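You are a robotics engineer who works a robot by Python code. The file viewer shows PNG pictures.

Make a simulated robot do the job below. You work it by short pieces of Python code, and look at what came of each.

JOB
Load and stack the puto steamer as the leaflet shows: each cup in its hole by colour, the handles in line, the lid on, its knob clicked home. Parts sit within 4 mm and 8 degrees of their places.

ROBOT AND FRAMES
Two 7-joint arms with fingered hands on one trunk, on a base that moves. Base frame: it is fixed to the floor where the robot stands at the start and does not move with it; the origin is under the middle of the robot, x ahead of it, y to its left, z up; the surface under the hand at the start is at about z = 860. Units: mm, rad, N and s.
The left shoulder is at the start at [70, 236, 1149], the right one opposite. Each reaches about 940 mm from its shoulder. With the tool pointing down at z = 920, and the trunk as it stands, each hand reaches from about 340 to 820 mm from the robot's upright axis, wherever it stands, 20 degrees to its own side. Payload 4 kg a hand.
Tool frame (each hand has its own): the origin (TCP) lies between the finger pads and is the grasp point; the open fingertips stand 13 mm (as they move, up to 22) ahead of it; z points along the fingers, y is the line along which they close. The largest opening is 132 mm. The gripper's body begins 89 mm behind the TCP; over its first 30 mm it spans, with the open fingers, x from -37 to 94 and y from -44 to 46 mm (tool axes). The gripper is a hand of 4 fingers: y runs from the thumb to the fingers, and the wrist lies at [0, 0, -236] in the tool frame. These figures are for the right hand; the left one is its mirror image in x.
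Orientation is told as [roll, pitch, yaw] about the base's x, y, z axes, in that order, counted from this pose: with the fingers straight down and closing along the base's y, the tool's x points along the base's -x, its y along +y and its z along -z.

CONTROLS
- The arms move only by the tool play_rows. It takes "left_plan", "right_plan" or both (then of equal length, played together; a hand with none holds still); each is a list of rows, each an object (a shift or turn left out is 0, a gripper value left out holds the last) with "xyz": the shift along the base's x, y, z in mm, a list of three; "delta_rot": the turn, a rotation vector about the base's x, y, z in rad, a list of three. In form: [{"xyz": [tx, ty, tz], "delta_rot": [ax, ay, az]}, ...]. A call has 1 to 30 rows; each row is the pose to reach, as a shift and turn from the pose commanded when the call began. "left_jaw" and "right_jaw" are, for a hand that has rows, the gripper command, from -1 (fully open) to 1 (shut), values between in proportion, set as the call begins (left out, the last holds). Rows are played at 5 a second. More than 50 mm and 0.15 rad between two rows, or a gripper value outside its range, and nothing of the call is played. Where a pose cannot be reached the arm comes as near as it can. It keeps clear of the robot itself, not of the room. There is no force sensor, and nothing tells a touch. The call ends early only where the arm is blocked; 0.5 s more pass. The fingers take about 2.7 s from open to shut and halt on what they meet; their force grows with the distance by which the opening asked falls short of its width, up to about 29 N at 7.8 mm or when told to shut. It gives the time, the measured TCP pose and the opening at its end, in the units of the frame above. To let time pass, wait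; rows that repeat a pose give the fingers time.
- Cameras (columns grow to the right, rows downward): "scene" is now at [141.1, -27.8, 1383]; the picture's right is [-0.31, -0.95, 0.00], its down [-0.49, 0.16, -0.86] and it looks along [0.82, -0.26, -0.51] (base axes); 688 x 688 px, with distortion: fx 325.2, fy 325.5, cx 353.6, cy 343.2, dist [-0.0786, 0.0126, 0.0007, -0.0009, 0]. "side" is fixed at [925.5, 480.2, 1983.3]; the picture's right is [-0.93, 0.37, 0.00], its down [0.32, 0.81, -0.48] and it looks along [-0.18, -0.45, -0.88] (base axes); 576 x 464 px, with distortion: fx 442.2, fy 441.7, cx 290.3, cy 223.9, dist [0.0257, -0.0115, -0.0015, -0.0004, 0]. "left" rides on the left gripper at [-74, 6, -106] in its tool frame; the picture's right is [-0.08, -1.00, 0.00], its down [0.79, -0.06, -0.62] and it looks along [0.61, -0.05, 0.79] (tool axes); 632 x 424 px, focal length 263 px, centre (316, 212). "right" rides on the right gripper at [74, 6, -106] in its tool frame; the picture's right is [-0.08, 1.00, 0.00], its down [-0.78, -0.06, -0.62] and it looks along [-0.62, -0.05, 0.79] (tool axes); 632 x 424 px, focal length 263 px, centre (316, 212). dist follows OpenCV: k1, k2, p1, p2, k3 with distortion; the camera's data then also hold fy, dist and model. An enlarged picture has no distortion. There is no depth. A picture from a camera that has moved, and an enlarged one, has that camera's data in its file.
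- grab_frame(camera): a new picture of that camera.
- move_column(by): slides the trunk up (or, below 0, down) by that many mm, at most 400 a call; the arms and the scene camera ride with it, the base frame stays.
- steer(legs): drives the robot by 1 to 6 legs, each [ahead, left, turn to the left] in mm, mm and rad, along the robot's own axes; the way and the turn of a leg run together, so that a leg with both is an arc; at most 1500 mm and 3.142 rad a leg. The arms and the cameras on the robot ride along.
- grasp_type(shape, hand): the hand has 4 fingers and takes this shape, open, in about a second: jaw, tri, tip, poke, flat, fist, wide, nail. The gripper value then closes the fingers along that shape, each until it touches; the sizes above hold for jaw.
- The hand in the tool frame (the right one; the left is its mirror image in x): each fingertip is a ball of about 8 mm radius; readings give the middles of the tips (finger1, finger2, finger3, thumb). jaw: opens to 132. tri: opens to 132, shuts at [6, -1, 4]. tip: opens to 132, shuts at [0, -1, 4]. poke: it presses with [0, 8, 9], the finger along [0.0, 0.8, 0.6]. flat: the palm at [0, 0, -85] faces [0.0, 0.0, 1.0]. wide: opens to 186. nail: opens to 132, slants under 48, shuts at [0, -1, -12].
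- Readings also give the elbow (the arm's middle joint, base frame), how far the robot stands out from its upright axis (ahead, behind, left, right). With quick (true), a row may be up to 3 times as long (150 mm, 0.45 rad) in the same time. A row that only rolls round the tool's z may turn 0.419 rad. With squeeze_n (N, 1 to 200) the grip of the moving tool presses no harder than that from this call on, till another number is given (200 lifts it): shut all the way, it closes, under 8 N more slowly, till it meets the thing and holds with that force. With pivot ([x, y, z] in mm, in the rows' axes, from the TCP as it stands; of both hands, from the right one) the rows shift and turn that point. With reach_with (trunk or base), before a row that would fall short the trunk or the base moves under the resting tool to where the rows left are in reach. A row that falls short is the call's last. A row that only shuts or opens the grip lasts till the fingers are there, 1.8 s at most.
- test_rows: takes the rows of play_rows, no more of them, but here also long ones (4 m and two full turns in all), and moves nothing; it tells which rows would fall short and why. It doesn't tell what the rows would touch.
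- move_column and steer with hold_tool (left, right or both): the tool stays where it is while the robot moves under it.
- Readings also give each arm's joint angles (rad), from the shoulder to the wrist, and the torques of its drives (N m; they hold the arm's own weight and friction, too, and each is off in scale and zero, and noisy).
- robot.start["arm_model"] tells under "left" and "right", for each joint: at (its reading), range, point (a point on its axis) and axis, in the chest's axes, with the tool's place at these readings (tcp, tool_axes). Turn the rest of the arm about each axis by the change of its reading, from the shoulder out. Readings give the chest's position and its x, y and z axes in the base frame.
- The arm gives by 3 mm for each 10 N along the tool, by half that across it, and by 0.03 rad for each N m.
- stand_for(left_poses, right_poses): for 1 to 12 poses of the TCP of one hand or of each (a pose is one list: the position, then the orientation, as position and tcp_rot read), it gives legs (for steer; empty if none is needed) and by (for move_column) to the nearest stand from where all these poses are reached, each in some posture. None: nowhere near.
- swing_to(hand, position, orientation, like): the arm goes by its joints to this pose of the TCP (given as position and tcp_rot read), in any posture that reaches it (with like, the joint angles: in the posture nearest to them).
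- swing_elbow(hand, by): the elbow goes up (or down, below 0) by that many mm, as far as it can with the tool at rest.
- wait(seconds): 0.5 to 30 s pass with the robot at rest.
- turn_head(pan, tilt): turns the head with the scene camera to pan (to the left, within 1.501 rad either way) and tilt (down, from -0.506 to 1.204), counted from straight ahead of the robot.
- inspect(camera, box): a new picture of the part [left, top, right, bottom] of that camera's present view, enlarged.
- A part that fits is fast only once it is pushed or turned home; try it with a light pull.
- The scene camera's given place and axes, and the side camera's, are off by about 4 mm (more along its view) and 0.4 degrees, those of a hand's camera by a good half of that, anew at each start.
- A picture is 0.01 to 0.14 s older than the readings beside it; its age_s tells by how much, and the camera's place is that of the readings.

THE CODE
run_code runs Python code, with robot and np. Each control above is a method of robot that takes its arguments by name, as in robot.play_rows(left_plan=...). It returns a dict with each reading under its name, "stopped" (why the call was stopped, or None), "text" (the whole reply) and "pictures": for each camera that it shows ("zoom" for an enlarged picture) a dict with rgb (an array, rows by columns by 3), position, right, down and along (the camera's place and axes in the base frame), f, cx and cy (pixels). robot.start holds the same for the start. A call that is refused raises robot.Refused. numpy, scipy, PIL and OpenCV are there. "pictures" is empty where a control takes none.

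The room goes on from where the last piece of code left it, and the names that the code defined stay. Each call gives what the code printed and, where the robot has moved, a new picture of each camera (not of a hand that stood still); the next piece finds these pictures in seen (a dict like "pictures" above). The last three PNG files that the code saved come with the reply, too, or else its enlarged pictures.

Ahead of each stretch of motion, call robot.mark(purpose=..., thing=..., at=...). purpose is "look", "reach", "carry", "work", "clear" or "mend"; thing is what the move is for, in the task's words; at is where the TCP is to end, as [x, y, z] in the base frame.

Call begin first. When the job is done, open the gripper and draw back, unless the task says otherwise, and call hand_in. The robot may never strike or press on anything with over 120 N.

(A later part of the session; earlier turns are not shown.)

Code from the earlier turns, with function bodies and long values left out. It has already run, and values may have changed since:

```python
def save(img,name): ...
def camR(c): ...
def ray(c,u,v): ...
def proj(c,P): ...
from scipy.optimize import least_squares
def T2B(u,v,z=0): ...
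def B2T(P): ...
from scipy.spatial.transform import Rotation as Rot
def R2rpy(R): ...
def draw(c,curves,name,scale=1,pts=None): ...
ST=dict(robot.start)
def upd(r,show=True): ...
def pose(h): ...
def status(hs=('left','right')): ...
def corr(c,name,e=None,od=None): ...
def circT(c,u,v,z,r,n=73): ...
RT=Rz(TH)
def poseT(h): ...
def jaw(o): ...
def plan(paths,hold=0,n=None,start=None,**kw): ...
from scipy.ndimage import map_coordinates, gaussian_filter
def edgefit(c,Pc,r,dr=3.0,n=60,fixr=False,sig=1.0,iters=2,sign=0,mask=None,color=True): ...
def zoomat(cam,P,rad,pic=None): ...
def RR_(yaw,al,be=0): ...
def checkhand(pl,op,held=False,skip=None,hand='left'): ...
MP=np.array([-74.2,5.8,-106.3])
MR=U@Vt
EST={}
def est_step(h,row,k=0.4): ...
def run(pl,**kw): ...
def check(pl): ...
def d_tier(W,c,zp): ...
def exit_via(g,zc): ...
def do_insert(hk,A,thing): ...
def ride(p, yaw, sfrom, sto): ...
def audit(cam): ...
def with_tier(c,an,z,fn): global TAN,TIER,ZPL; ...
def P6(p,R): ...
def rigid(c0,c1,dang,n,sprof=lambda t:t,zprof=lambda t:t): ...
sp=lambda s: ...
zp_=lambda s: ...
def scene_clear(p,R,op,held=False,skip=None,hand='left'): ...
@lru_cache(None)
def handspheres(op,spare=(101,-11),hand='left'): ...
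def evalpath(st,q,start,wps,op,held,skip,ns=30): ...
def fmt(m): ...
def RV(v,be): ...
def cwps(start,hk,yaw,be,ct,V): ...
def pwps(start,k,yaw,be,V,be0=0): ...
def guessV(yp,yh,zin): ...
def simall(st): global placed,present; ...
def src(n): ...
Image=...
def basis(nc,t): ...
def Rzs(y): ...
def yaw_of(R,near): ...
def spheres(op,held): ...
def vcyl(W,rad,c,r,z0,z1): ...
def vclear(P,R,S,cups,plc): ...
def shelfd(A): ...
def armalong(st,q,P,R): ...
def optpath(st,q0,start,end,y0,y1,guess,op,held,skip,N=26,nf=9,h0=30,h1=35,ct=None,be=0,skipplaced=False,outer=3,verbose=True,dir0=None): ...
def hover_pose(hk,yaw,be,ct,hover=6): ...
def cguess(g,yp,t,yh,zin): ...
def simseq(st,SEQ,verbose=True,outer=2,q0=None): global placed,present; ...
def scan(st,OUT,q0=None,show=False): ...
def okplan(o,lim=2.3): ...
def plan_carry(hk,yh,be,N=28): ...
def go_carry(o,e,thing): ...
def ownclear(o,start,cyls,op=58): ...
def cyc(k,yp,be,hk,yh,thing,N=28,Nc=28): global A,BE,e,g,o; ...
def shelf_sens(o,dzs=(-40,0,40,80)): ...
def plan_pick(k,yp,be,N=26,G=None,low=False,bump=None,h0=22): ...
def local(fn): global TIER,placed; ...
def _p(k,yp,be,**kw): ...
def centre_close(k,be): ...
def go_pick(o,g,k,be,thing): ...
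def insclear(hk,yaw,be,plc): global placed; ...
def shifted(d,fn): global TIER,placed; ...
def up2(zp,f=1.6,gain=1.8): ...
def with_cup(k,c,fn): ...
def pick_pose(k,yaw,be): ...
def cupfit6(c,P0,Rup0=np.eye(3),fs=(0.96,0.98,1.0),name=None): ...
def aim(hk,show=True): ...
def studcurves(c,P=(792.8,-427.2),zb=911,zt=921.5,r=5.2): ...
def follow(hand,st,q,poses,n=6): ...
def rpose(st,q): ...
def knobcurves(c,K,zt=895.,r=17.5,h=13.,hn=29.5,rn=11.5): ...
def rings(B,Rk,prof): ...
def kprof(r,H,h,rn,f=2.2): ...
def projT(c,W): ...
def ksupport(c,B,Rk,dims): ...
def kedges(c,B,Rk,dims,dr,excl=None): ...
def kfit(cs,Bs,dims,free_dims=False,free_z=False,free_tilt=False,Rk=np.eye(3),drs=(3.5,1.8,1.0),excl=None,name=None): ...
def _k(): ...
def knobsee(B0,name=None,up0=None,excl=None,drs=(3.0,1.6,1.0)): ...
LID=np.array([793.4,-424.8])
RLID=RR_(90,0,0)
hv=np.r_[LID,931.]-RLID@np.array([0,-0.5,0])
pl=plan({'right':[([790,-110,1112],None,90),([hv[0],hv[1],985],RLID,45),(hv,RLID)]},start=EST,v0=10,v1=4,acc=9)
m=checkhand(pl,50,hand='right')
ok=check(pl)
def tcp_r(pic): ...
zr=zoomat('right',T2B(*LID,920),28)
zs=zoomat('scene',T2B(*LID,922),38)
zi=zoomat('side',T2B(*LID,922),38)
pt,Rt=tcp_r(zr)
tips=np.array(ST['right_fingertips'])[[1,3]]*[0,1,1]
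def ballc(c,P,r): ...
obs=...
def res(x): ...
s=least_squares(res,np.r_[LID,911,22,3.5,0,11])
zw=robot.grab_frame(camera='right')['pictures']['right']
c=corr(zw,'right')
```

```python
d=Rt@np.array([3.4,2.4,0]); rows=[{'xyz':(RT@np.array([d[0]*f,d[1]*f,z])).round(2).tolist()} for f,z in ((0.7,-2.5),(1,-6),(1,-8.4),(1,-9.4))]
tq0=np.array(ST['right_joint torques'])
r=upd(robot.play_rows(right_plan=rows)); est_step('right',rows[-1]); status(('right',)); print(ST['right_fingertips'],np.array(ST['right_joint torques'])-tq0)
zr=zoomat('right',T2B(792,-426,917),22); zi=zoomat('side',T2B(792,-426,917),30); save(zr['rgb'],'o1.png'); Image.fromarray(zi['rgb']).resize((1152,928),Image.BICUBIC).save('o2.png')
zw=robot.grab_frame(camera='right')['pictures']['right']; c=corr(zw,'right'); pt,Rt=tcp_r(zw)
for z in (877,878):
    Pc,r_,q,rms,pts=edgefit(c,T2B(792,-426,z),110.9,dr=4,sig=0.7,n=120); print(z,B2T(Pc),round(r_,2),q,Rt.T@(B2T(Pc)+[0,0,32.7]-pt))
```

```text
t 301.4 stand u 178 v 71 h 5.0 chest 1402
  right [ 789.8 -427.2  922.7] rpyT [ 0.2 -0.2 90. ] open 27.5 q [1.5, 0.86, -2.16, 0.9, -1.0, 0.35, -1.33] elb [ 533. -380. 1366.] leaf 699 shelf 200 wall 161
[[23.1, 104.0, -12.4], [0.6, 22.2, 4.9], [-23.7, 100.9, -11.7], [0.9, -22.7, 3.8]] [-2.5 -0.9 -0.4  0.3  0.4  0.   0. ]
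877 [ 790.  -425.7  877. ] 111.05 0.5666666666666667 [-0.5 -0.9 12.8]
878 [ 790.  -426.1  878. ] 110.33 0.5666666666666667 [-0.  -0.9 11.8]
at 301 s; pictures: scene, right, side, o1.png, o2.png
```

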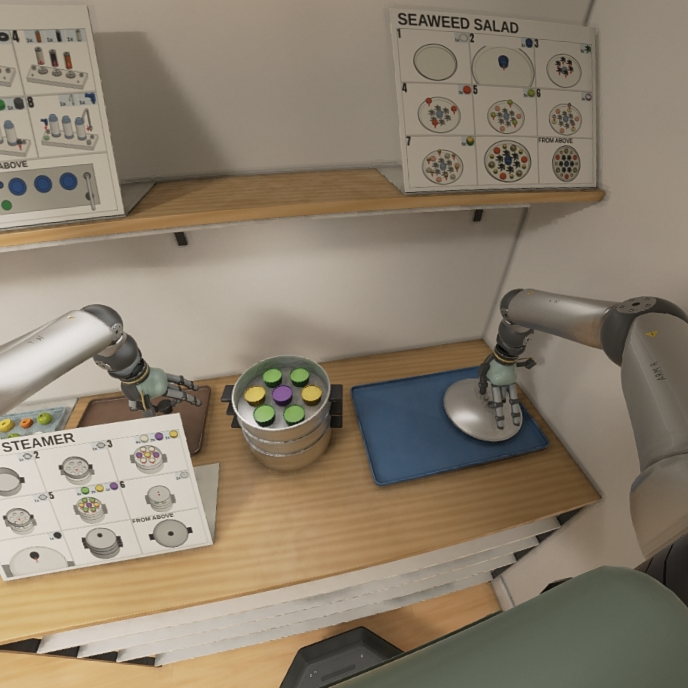

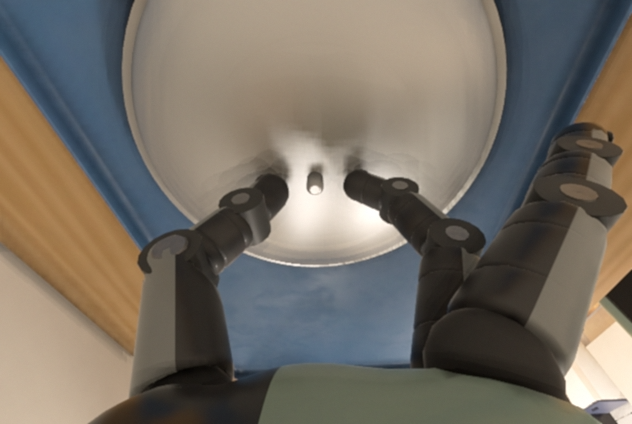

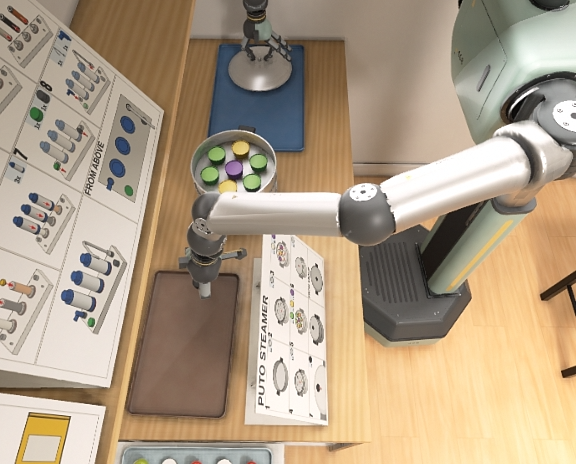

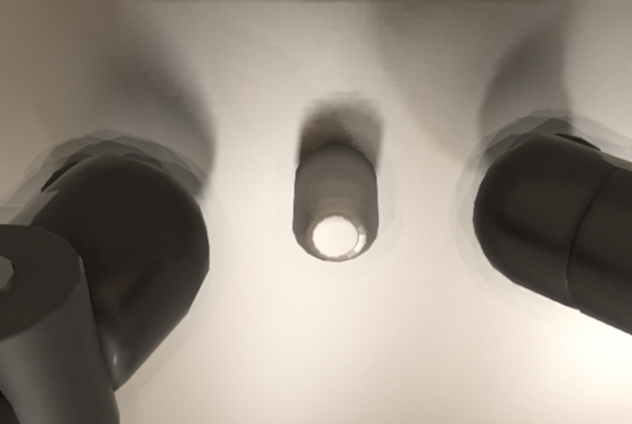

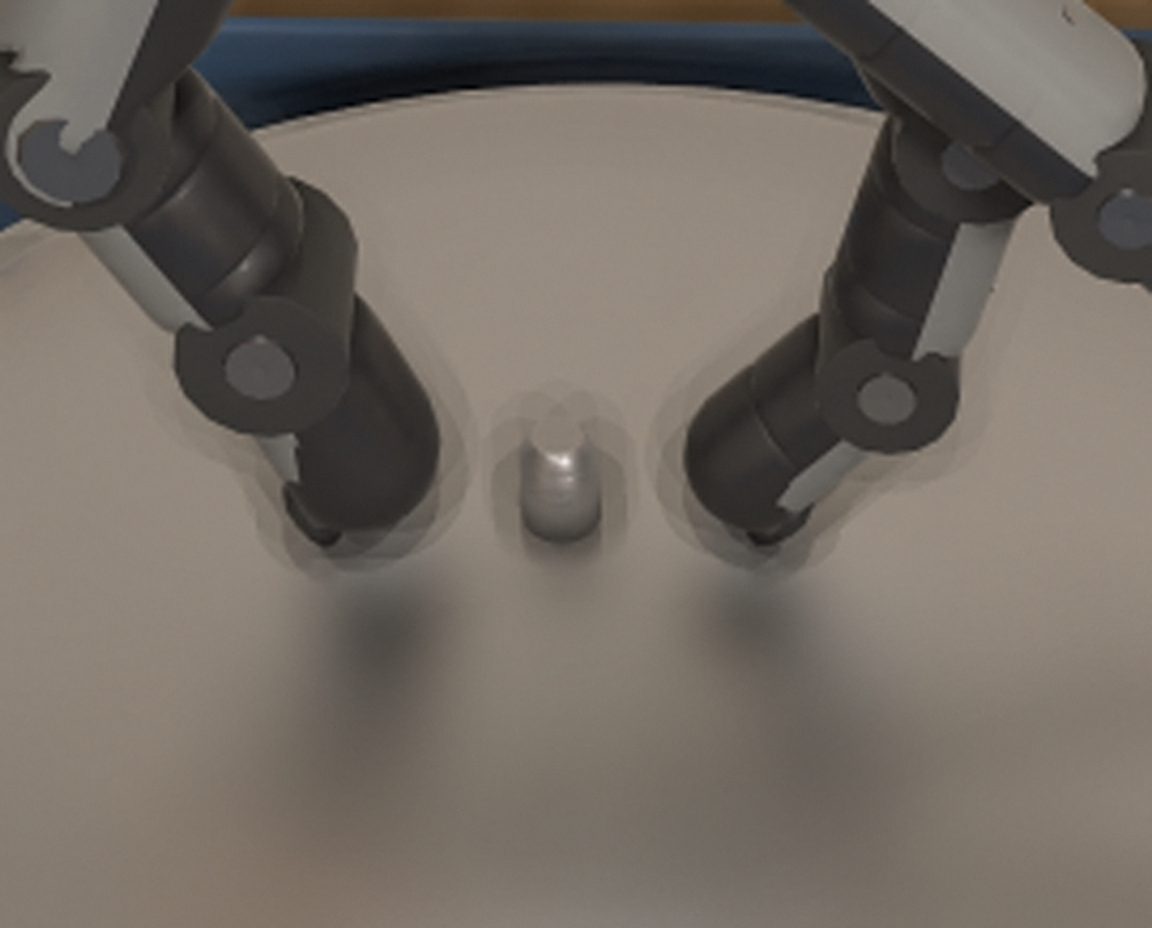

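```python
row={'xyz':[0,0,-0.5]}
r=upd(robot.play_rows(right_plan=[row,row,row],right_jaw=1,squeeze_n=20)); est_step('right',row); status(); print(ST['right_fingertips'],np.array(ST['right_joint torques'])-tq0)
def lidsee(P0,cam='right',up0=np.array([0,0,1.]),name=None,zp=None,drs=(4,1.8),free_z=True,rad=135):
    zp=zp or (robot.grab_frame(camera=cam)['pictures'][cam] if cam in('right','left') else zoomat(cam,T2B(*P0),rad)); c=corr(zp,cam)
    img=np.stack([gaussian_filter(c['rgb'][...,k].astype(float),0.7) for k in range(3)],-1); a=np.linspace(0,2*np.pi,150,endpoint=False); Ec=np.c_[np.cos(a),np.sin(a),0*a]
    x=np.r_[P0,-up0[1]*100,up0[0]*100]; x0=x.copy(); Rx=lambda x:Rot.from_rotvec([x[3]/100,x[4]/100,0]).as_matrix()
    for dr in drs:
        ts=np.linspace(-dr,dr,41); W=x[:3]+(Ec[:,None]*(110.9+ts)[None,:,None])@Rx(x).T; uv=proj(c,W.reshape(-1,3)@RT.T); okk=((uv>1)&(uv<np.array(img.shape[1::-1])-2)).all(1).reshape(150,-1).all(1)
        V=np.stack([map_coordinates(img[...,k],[uv[:,1],uv[:,0]],order=1,mode='nearest') for k in range(3)],-1).reshape(150,41,3); g=np.linalg.norm(np.gradient(V,axis=1),axis=2); j=g[:,1:-1].argmax(1)+1; w=g[np.arange(150),j]; okk&=(j>1)&(j<39)&(w>0.3*np.median(w[okk]))
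        pts=uv.reshape(150,41,2)[np.arange(150),j][okk]; rays=[ray(c,*p) for p in pts]; O=B2T(np.array([r[0] for r in rays])); Dd=B2T(np.array([r[1] for r in rays]))
        def res(x):
            n=Rx(x)[:,2]; P=O+Dd*(((x[:3]-O)@n)/(Dd@n))[:,None]; return np.r_[np.linalg.norm(P-x[:3],axis=1)-110.9,(x[3:]-x0[3:])*0.02,(x[2]-x0[2])*(0.01 if free_z else 5)]
        s=least_squares(res,x,loss='cauchy',f_scale=0.25); x=s.x
    if name: draw(c,[proj(c,(x[:3]+110.9*Ec@Rx(x).T)@RT.T)],name,scale=1.6,pts=pts[::2])
    up=Rx(x)[:,2]; msg='  lid %s centre %s tilt(deg) %s inl %d'%(cam,x[:3].round(1),np.degrees(up[:2]).round(2).tolist(),(np.abs(s.fun[:-3])<0.4).sum())
    if cam=='right':
        pt,Rt=tcp_r(zp); msg+=' stud base in tool %s'%(Rt.T@(x[:3]+33.4*up-pt)).round(1)
    print(msg); return x[:3],up
LC,LU=lidsee(np.array([790,-426,877.3]),name='o3.png')
zr=zoomat('right',T2B(791,-426,917),22); zi=zoomat('side',T2B(792,-426,917),30); save(zr['rgb'],'o1.png'); Image.fromarray(zi['rgb']).resize((1152,928),Image.BICUBIC).save('o2.png')
```

```text
! off by [1.9 1.8 2.9]
t 302.5 stand u 178 v 70 h 5.0 chest 1401
  left [885.2 412.1 977.2] rpyT [   2.2   12.  -166.2] open 30.5 q [1.51, 0.38, -1.96, 0.8, -1.03, 0.15, 0.65] elb [ 547.  445. 1369.] leaf 123 shelf 142 wall 244
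  right [ 792.5 -425.5  924.8] rpyT [-0.3 -0.1 90. ] open 17.2 q [1.5, 0.86, -2.16, 0.9, -1.0, 0.35, -1.33] elb [ 532. -379. 1365.] leaf 698 shelf 200 wall 161
[[23.1, 104.0, -12.4], [-0.8, 23.2, 6.1], [-23.7, 100.9, -11.7], [0.0, -13.6, 3.6]] [-4.4  0.9 -1.8  0.9 -0.7  0.1  0. ]
  lid right centre [ 789.4 -426.2  875.7] tilt(deg) [0.09, 0.14] inl 77 stud base in tool [-0.3  3.4 13. ]
at 303 s; pictures: scene, right, side, o3.png, o1.png, o2.png
```

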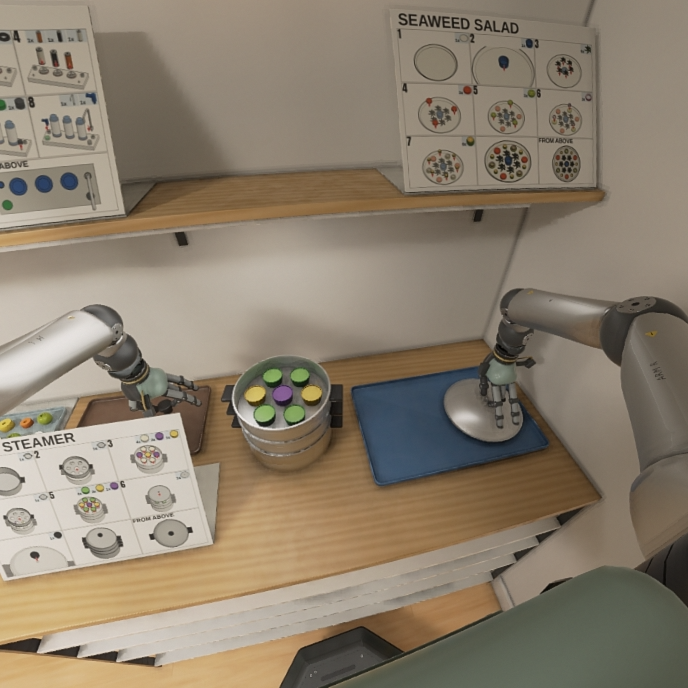

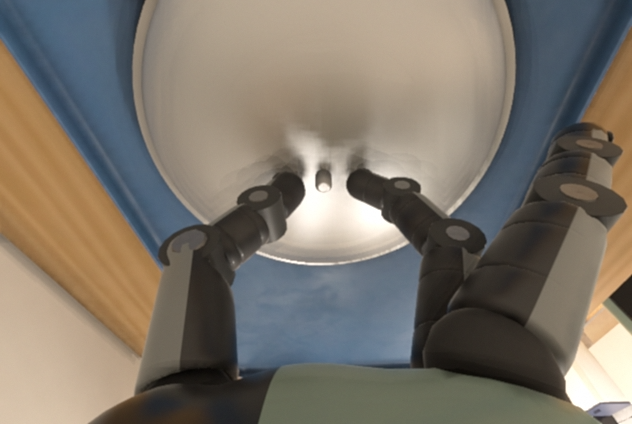

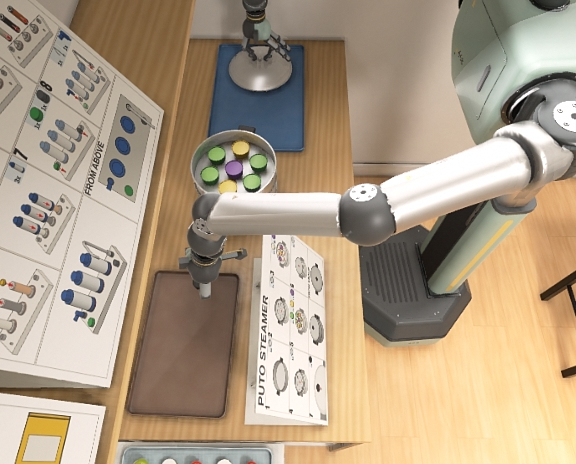

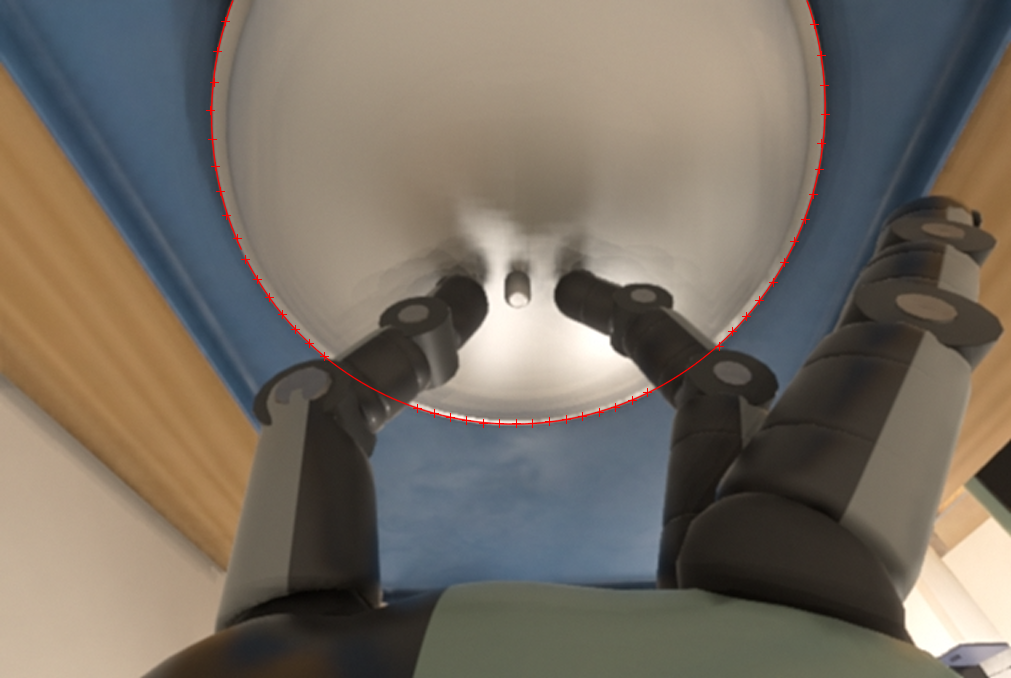

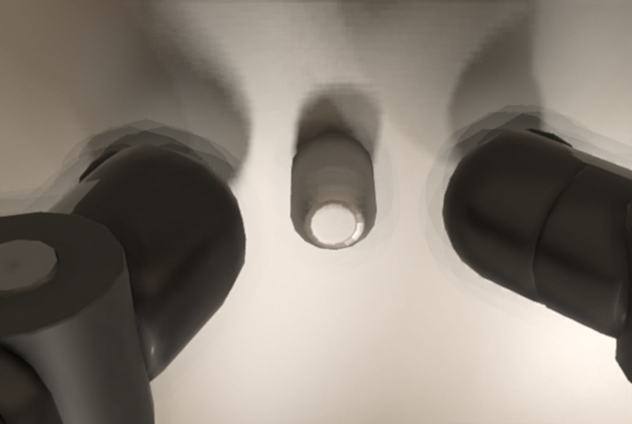

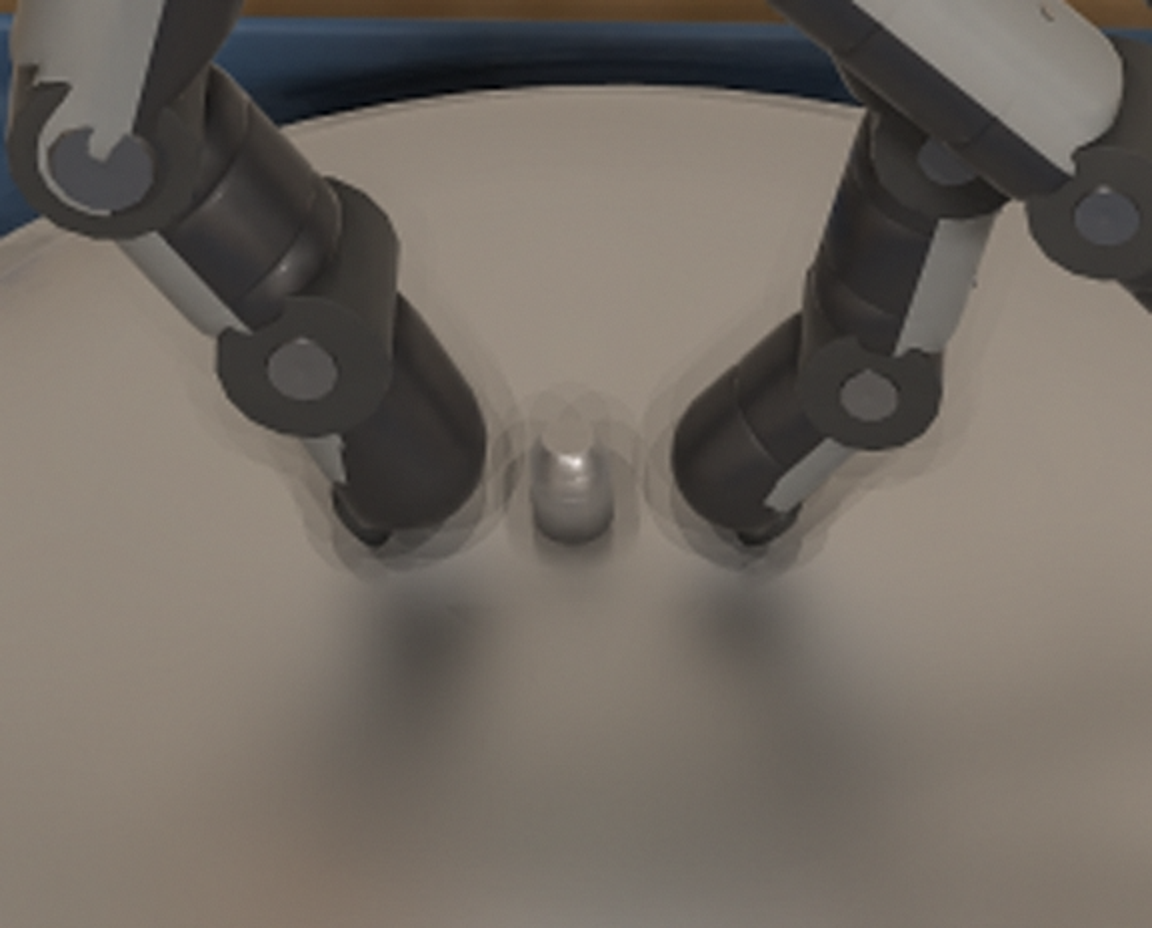

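```python
robot.mark(purpose='mend',thing='lid',at=T2B(790,-426,925).round().tolist())
d=RLID@np.array([-0.2,0.9,0]); rows=[{'xyz':(RT@np.array([d[0]*f,d[1]*f,z])).round(2).tolist()} for f,z in ((0,1.5),(1,2.6),(1,2.6))]
r=upd(robot.play_rows(right_plan=rows,right_jaw=jaw(21))); est_step('right',rows[-1]); status(('right',)); print(ST['right_fingertips'],np.array(ST['right_joint torques'])-tq0)
LC,LU=lidsee(LC)
def lookstud(P):
    zr=zoomat('right',T2B(*P),22); zi=zoomat('side',T2B(*P),30); save(zr['rgb'],'o1.png'); Image.fromarray(zi['rgb']).resize((1152,928),Image.BICUBIC).save('o2.png'); return zr,zi
zr,zi=lookstud((791,-426,917))
```

```text
t 303.3 stand u 178 v 71 h 5.0 chest 1401
  right [ 791.3 -427.   924.6] rpyT [ 0.1 -0.1 89.9] open 21.1 q [1.5, 0.87, -2.16, 0.91, -1.01, 0.34, -1.33] elb [ 531. -382. 1366.] leaf 699 shelf 200 wall 161
[[23.1, 99.8, -10.4], [0.1, 18.9, 4.9], [-22.8, 100.5, -9.7], [-0.5, -20.2, 3.4]] [-0.8 -0.2 -0.5 -0.2  0.  -0.  -0.1]
  lid right centre [ 790.5 -423.6  874.8] tilt(deg) [2.33, -0.45] inl 69 stud base in tool [-2.8 -1.7 16. ]
at 303 s; pictures: scene, right, side, o1.png, o2.png
```

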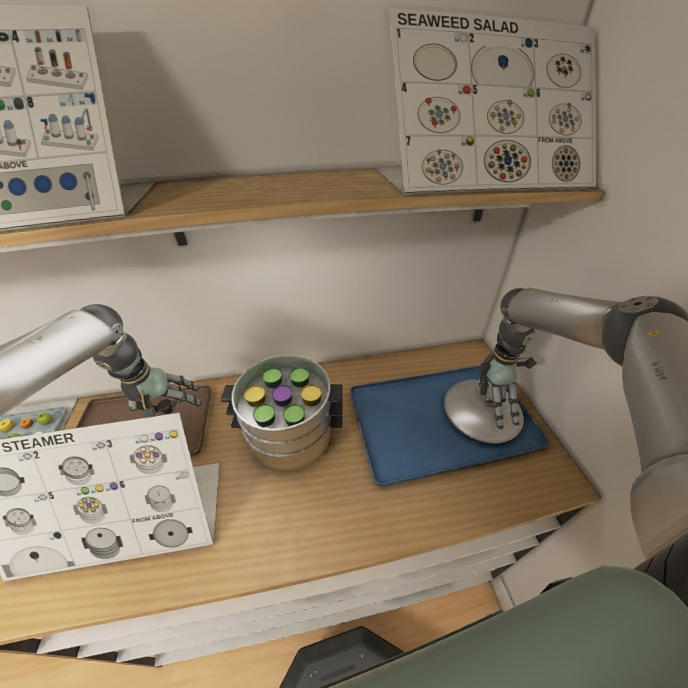

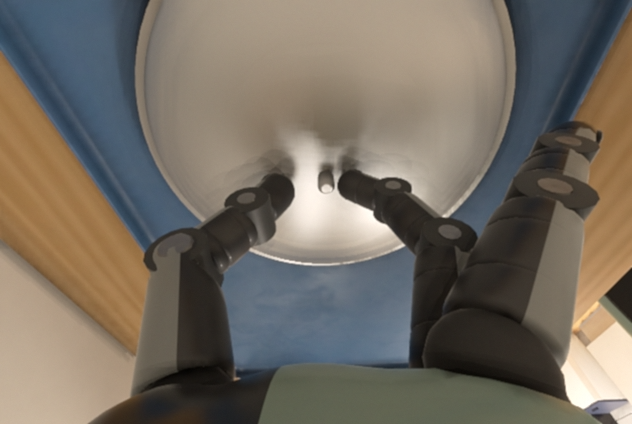

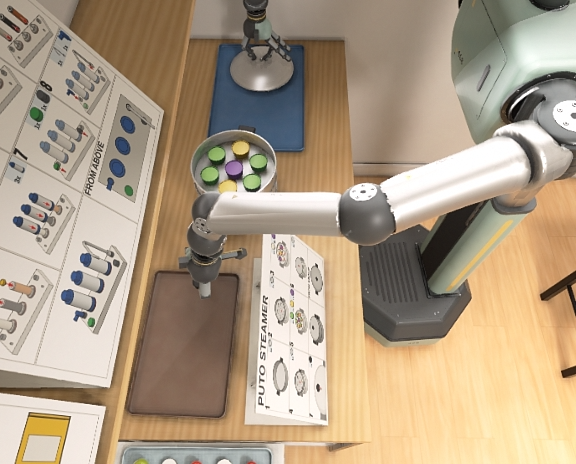

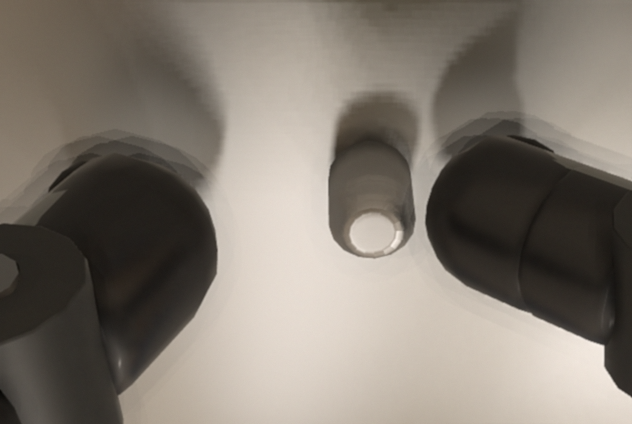

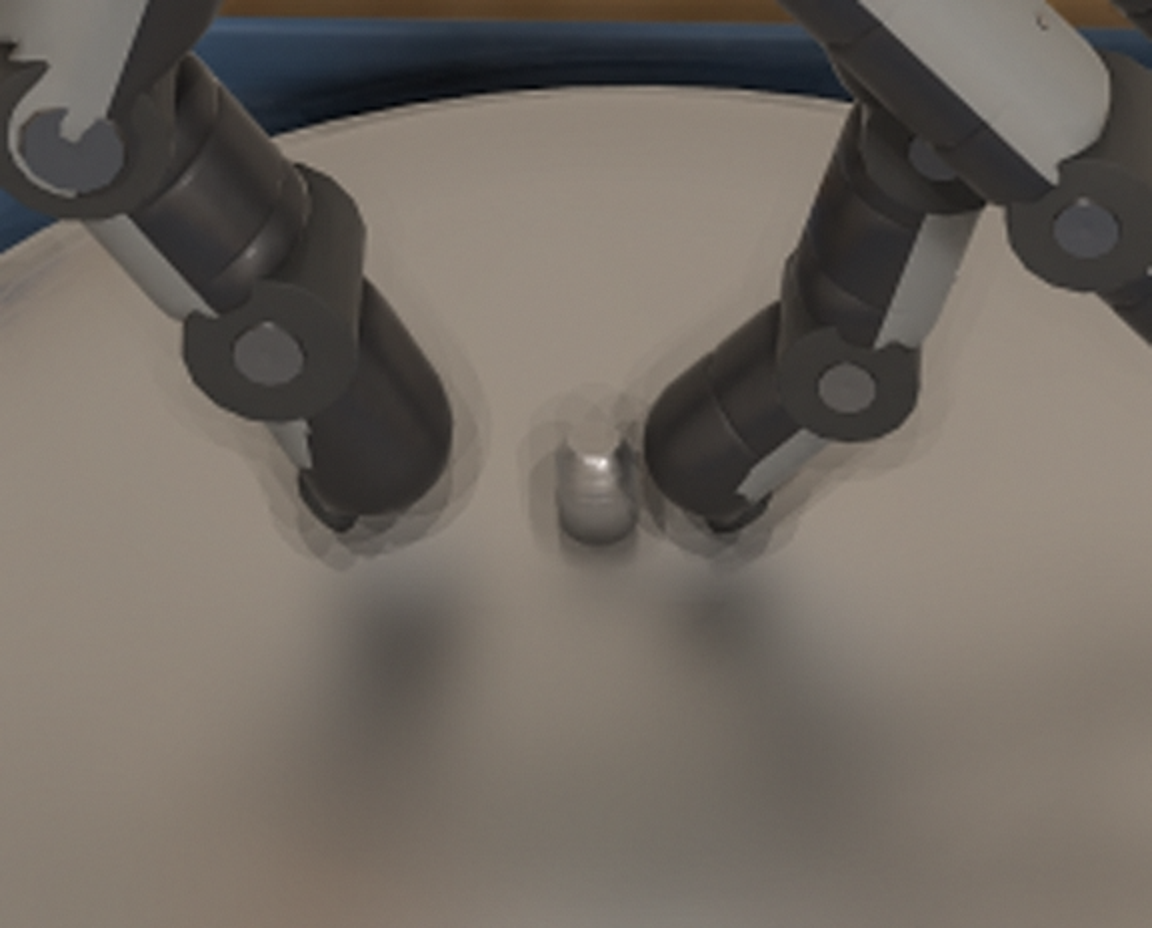

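```python
d=RLID@np.array([0,5.2,0]); rows=[{'xyz':(RT@np.array([d[0]*f,d[1]*f,z])).round(2).tolist()} for f,z in ((0.7,-0.2),(1,-0.8))]
r=upd(robot.play_rows(right_plan=rows)); est_step('right',rows[-1]); status(('right',)); print(ST['right_fingertips'],np.array(ST['right_joint torques'])-tq0)
zr=zoomat('right',T2B(787,-426,917),22); zi=zoomat('side',T2B(792,-426,917),30); save(zr['rgb'],'o1.png'); Image.fromarray(zi['rgb']).resize((1152,928),Image.BICUBIC).save('o2.png')
zs=zoomat('scene',T2B(787,-426,919),30); Image.fromarray(zs['rgb']).resize((1032,1032),Image.BICUBIC).save('o3.png')
```

```text
t 304.0 stand u 178 v 71 h 5.0 chest 1401
  right [ 785.1 -425.9  924.3] rpyT [ 0.1 -0.1 89.9] open 21.4 q [1.51, 0.89, -2.16, 0.94, -1.01, 0.32, -1.32] elb [ 527. -387. 1367.] leaf 701 shelf 203 wall 161
[[22.9, 100.9, -9.8], [0.1, 18.9, 4.9], [-22.8, 100.5, -9.7], [0.8, -20.3, 3.8]] [-0.2  0.2  0.5 -0.2  0.2 -0.1  0. ]
at 304 s; pictures: scene, right, side, o1.png, o2.png, o3.png
```

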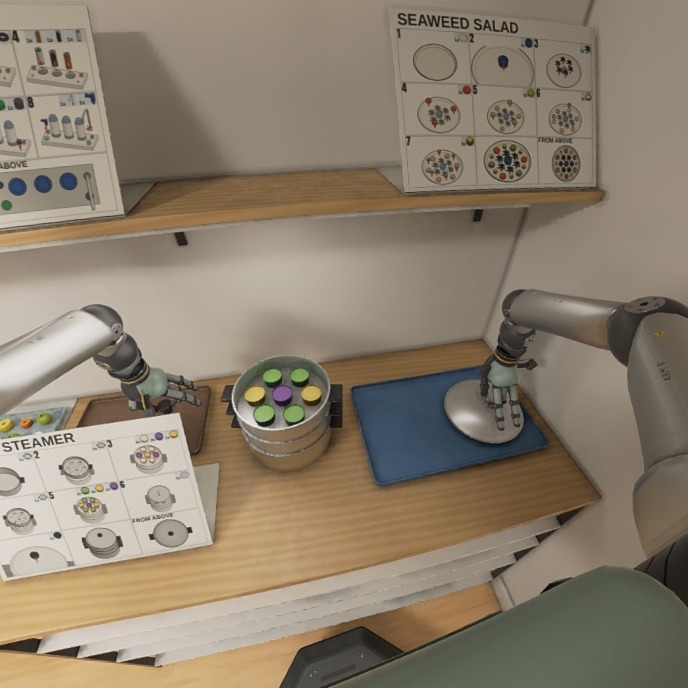

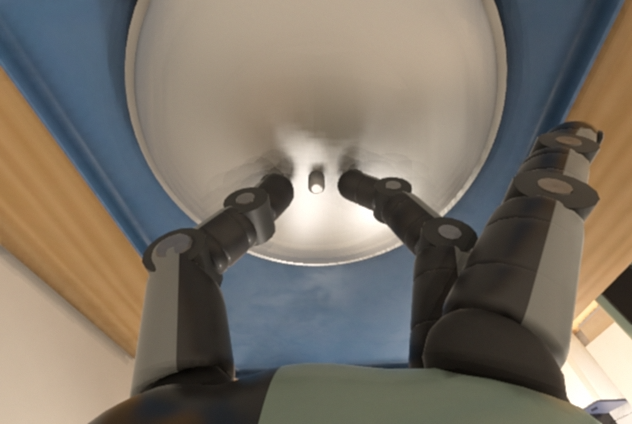

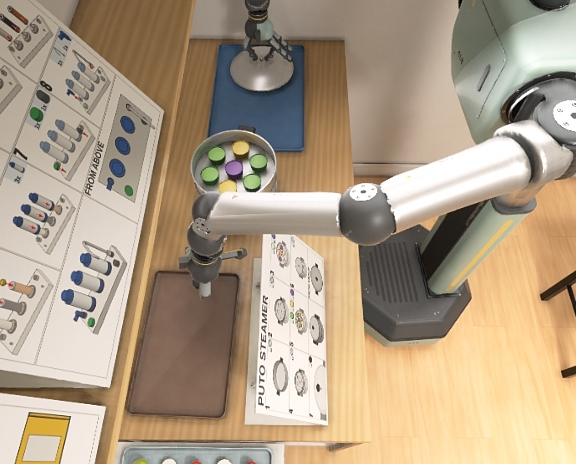

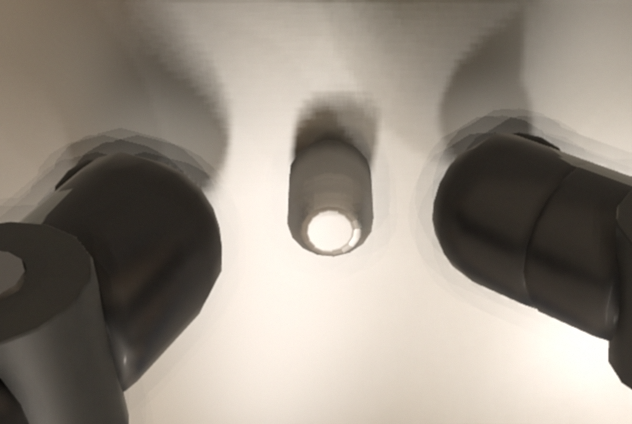

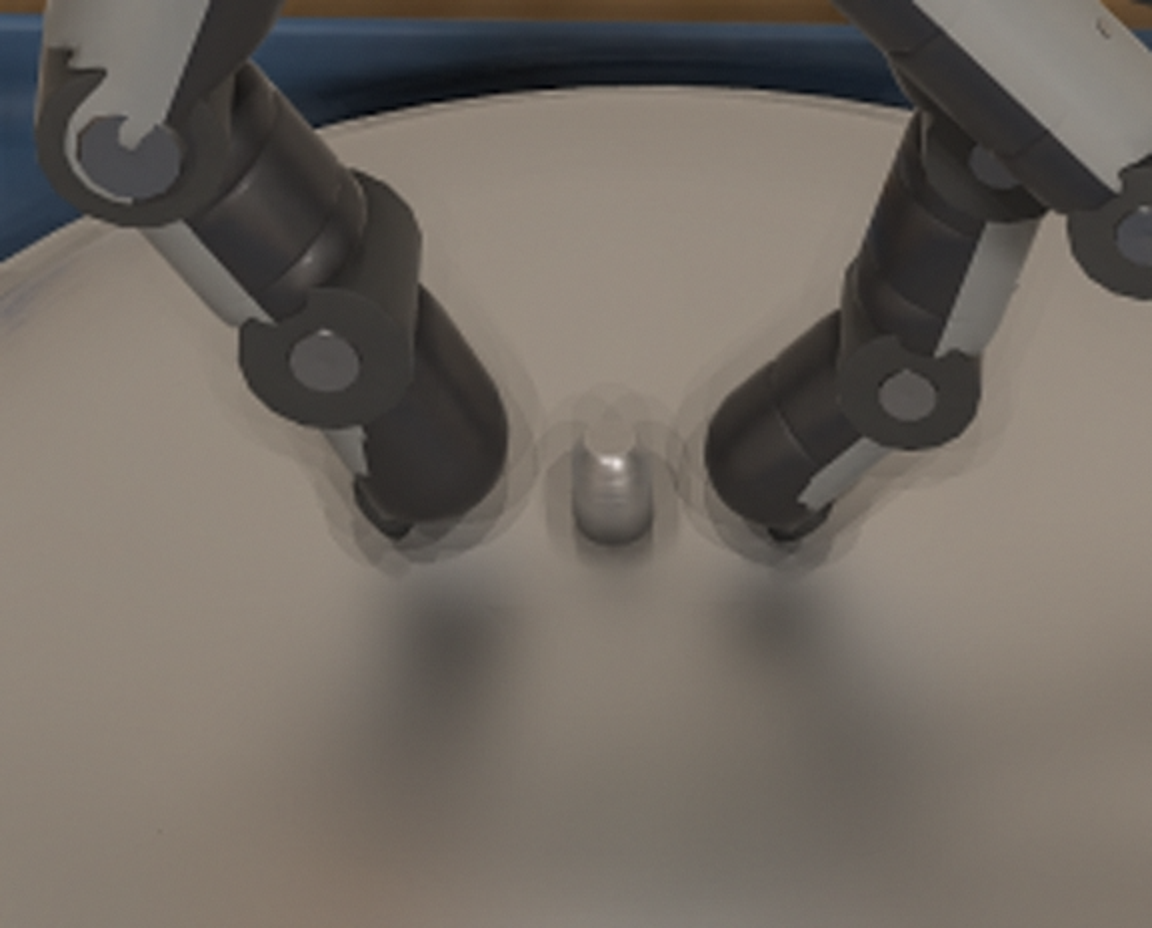

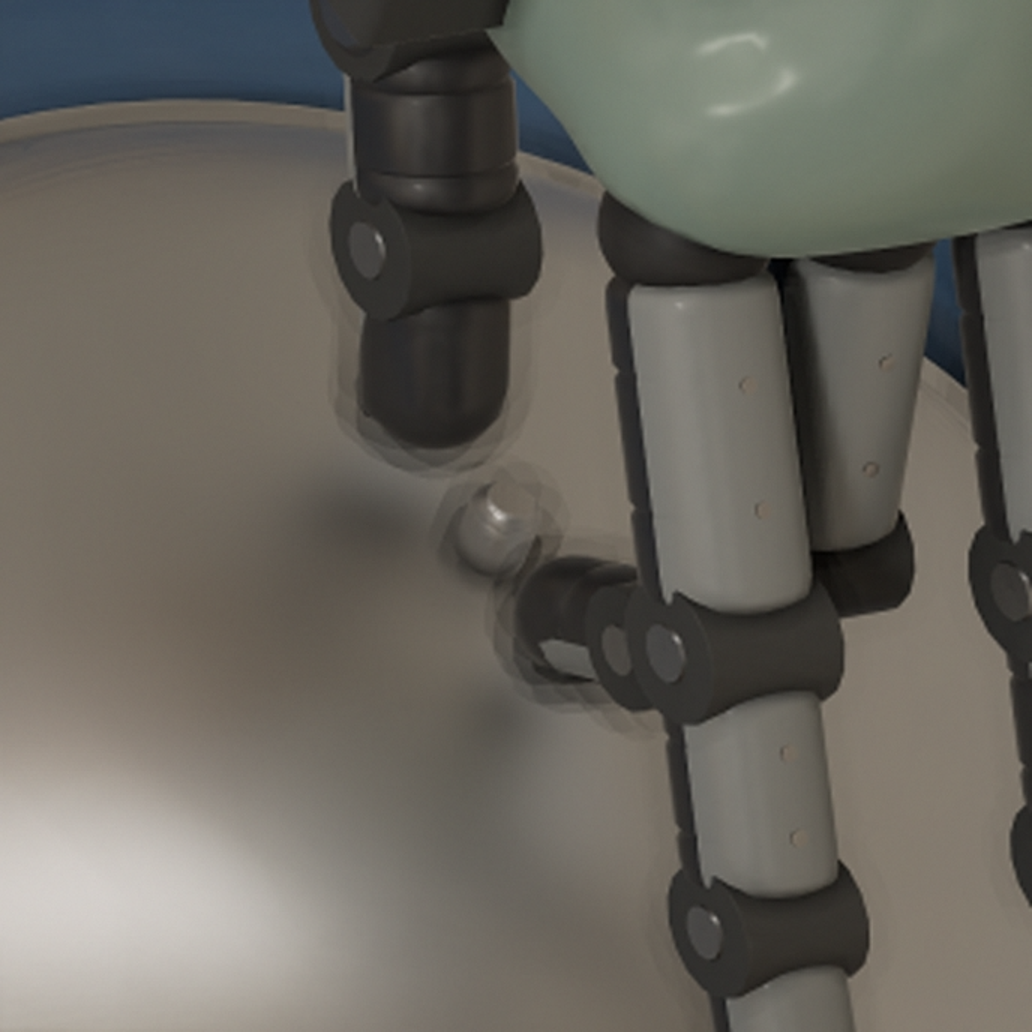

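```python
robot.mark(purpose='mend',thing='lid',at=T2B(785,-426,914).round().tolist())
rows=[{'xyz':[0,0,4]},{'xyz':[0,0,10]}]
r=upd(robot.play_rows(right_plan=rows)); est_step('right',rows[-1])
r=upd(robot.grasp_type(shape='nail',hand='right')); print(r['stopped'],ST['right_opening'],ST['right_fingertips'])
r=upd(robot.play_rows(right_plan=[{},{}],right_jaw=jaw(19))); status(); print(ST['right_fingertips'])
```

```text
None 123.9 [[22.9, 100.9, -9.8], [0.0, 73.3, 4.5], [-22.8, 100.5, -9.7], [0.7, -71.2, 5.0]]
t 309.0 stand u 178 v 71 h 5.0 chest 1401
  left [886.1 410.2 978.4] rpyT [   2.1   12.  -166.2] open 30.5 q [1.51, 0.38, -1.96, 0.8, -1.03, 0.15, 0.65] elb [ 547.  445. 1369.] leaf 123 shelf 143 wall 244
  right [ 784.8 -426.1  933.6] rpyT [ 0.1 -0.1 90. ] open 18.7 q [1.53, 0.9, -2.15, 0.96, -1.03, 0.32, -1.32] elb [ 525. -390. 1373.] leaf 702 shelf 195 wall 161
[[22.9, 100.9, -9.8], [0.4, 18.5, -10.9], [-23.9, 97.8, -8.8], [0.0, -18.9, -11.8]]
at 309 s; pictures: scene, right, side
```

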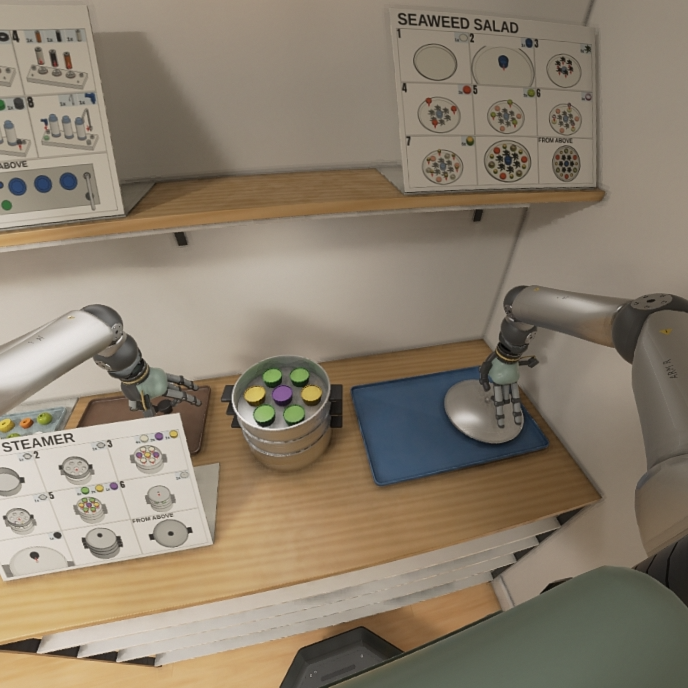

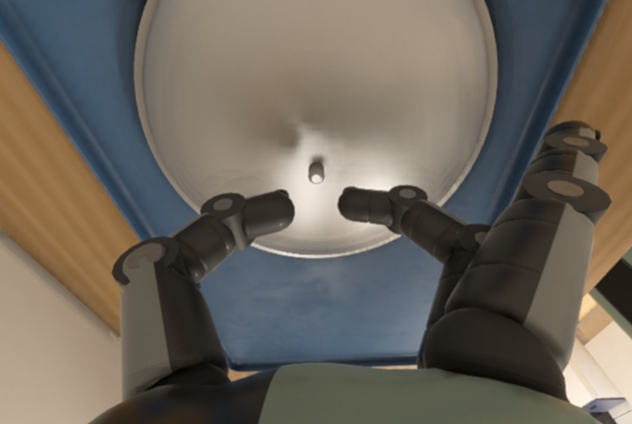

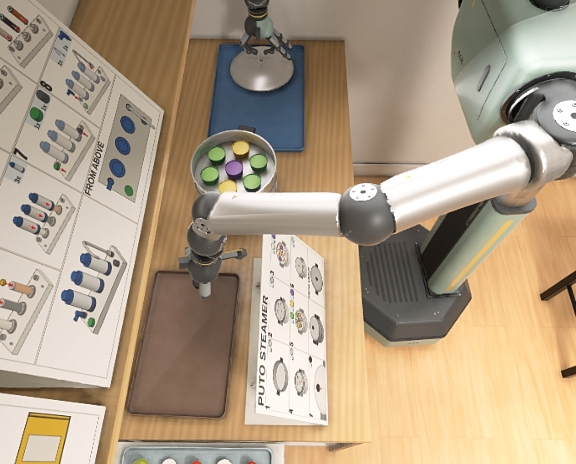

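```python
zr=zoomat('right',T2B(785,-426,935),34); zi=zoomat('side',T2B(786,-426,930),42); save(np.clip(zr['rgb']*1.4,0,255),'o1.png'); Image.fromarray(np.clip(zi['rgb']*1.4,0,255).astype(np.uint8)).resize((1440,1160),Image.BICUBIC).save('o2.png')
zw=robot.grab_frame(camera='right')['pictures']['right']; c=corr(zw,'right'); pt,Rt=tcp_r(zw); print(pt)
for z in (877,878):
    Pc,r_,q,rms,pts=edgefit(c,T2B(785,-426,z),110.9,dr=4,sig=0.7,n=120); print(z,B2T(Pc),round(r_,2),q,Rt.T@(B2T(Pc)+[0,0,32.7]-pt))
c=corr(zi,'side'); print(c['f']/((T2B(786,-426,930)-c['position'])@c['along'])*2.5, (projT(c,np.array([[786,-426,930],[786,-426,920],[786,-416,930]]))+0.5)*2.5)
```

```text
[ 786.2 -425.1  932.4]
877 [ 786.4 -424.8  877. ] 110.78 0.55 [-0.2 -0.2 22.7]
878 [ 786.3 -425.3  878. ] 110.1 0.5666666666666667 [ 0.3 -0.2 21.7]
11.240814311929203 [[724.5 578.6]
 [730.7 669.3]
 [719.  657.1]]
at 309 s; pictures: o1.png, o2.png
```

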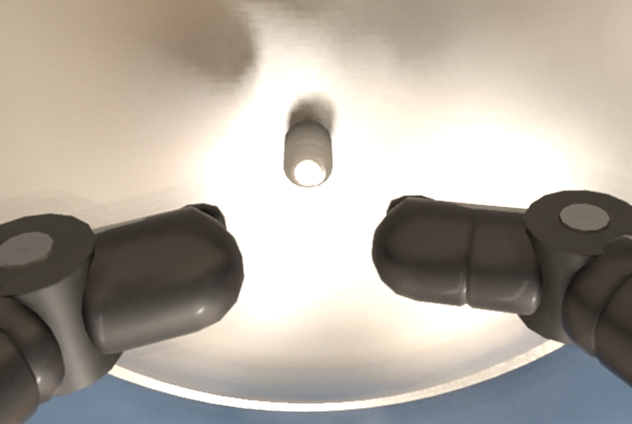

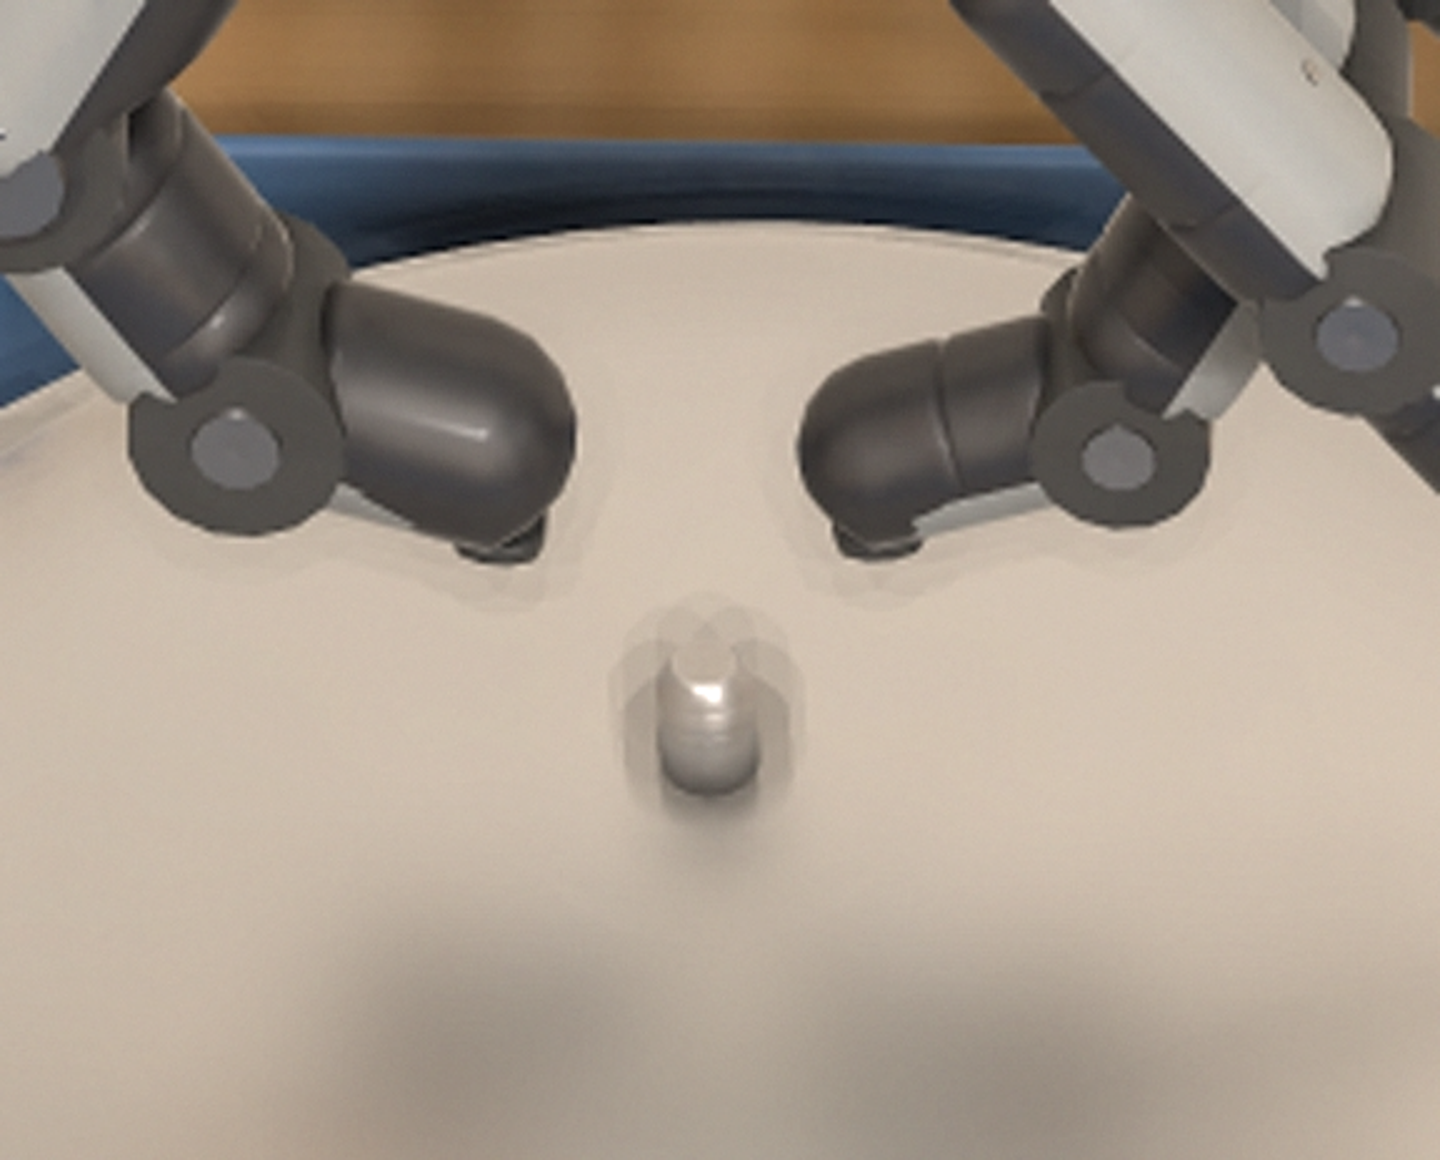

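```python
d=RLID@np.array([0,0.3,0]); rows=[{'xyz':(RT@np.array([d[0],d[1],z])).round(2).tolist()} for z in (-7,-16,-22,-24.8,-25.6)]
r=upd(robot.play_rows(right_plan=rows)); est_step('right',rows[-1]); print(np.array(ST['right_joint torques'])-tq0)
r=upd(robot.play_rows(right_plan=[{}],right_jaw=1,squeeze_n=5)); est_step('right',{}); status(('right',)); print(ST['right_fingertips'],np.array(ST['right_joint torques'])-tq0)
def flange(P):
    zw=robot.grab_frame(camera='right')['pictures']['right']; c=corr(zw,'right'); pt,Rt=tcp_r(zw); o_=B2T(c['position'])
    Pc,r_,q,rms,pts=edgefit(c,T2B(*P),110.9,dr=3,sig=0.7,n=120); Pc=B2T(Pc); Pc=o_+(Pc-o_)*110.9/r_; print('  flange',Pc,'q %.2f'%q,'stud base in tool',Rt.T@(Pc+[0,0,32.7]-pt)); return Pc
LC=flange((786,-425,877))
zr=zoomat('right',T2B(786,-425,917),24); zi=zoomat('side',T2B(786,-426,930),42); save(np.clip(zr['rgb']*1.4,0,255),'o1.png'); Image.fromarray(np.clip(zi['rgb']*1.4,0,255).astype(np.uint8)).resize((1440,1160),Image.BICUBIC).save('o2.png')
```

```text
[-0.4  1.1 -0.1 -0.5  0.2 -0.1 -0. ]
t 311.7 stand u 178 v 71 h 5.0 chest 1401
  right [ 784.4 -427.   908.7] rpyT [ 0.1 -0.1 89.9] open 5.4 q [1.46, 0.87, -2.15, 0.9, -0.98, 0.33, -1.32] elb [ 530. -381. 1356.] leaf 698 shelf 217 wall 161
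[[22.6, 95.5, -6.4], [0.4, 9.5, -10.9], [-23.8, 93.8, -5.3], [-0.1, -12.9, -13.2]] [-0.8  0.7  0.2 -1.2  0.2  0.1  0.1]
  flange [ 787.8 -424.7  877.1] q 0.47 stud base in tool [-0.8 -1.7 -2.3]
at 312 s; pictures: scene, right, side, o1.png, o2.png
```

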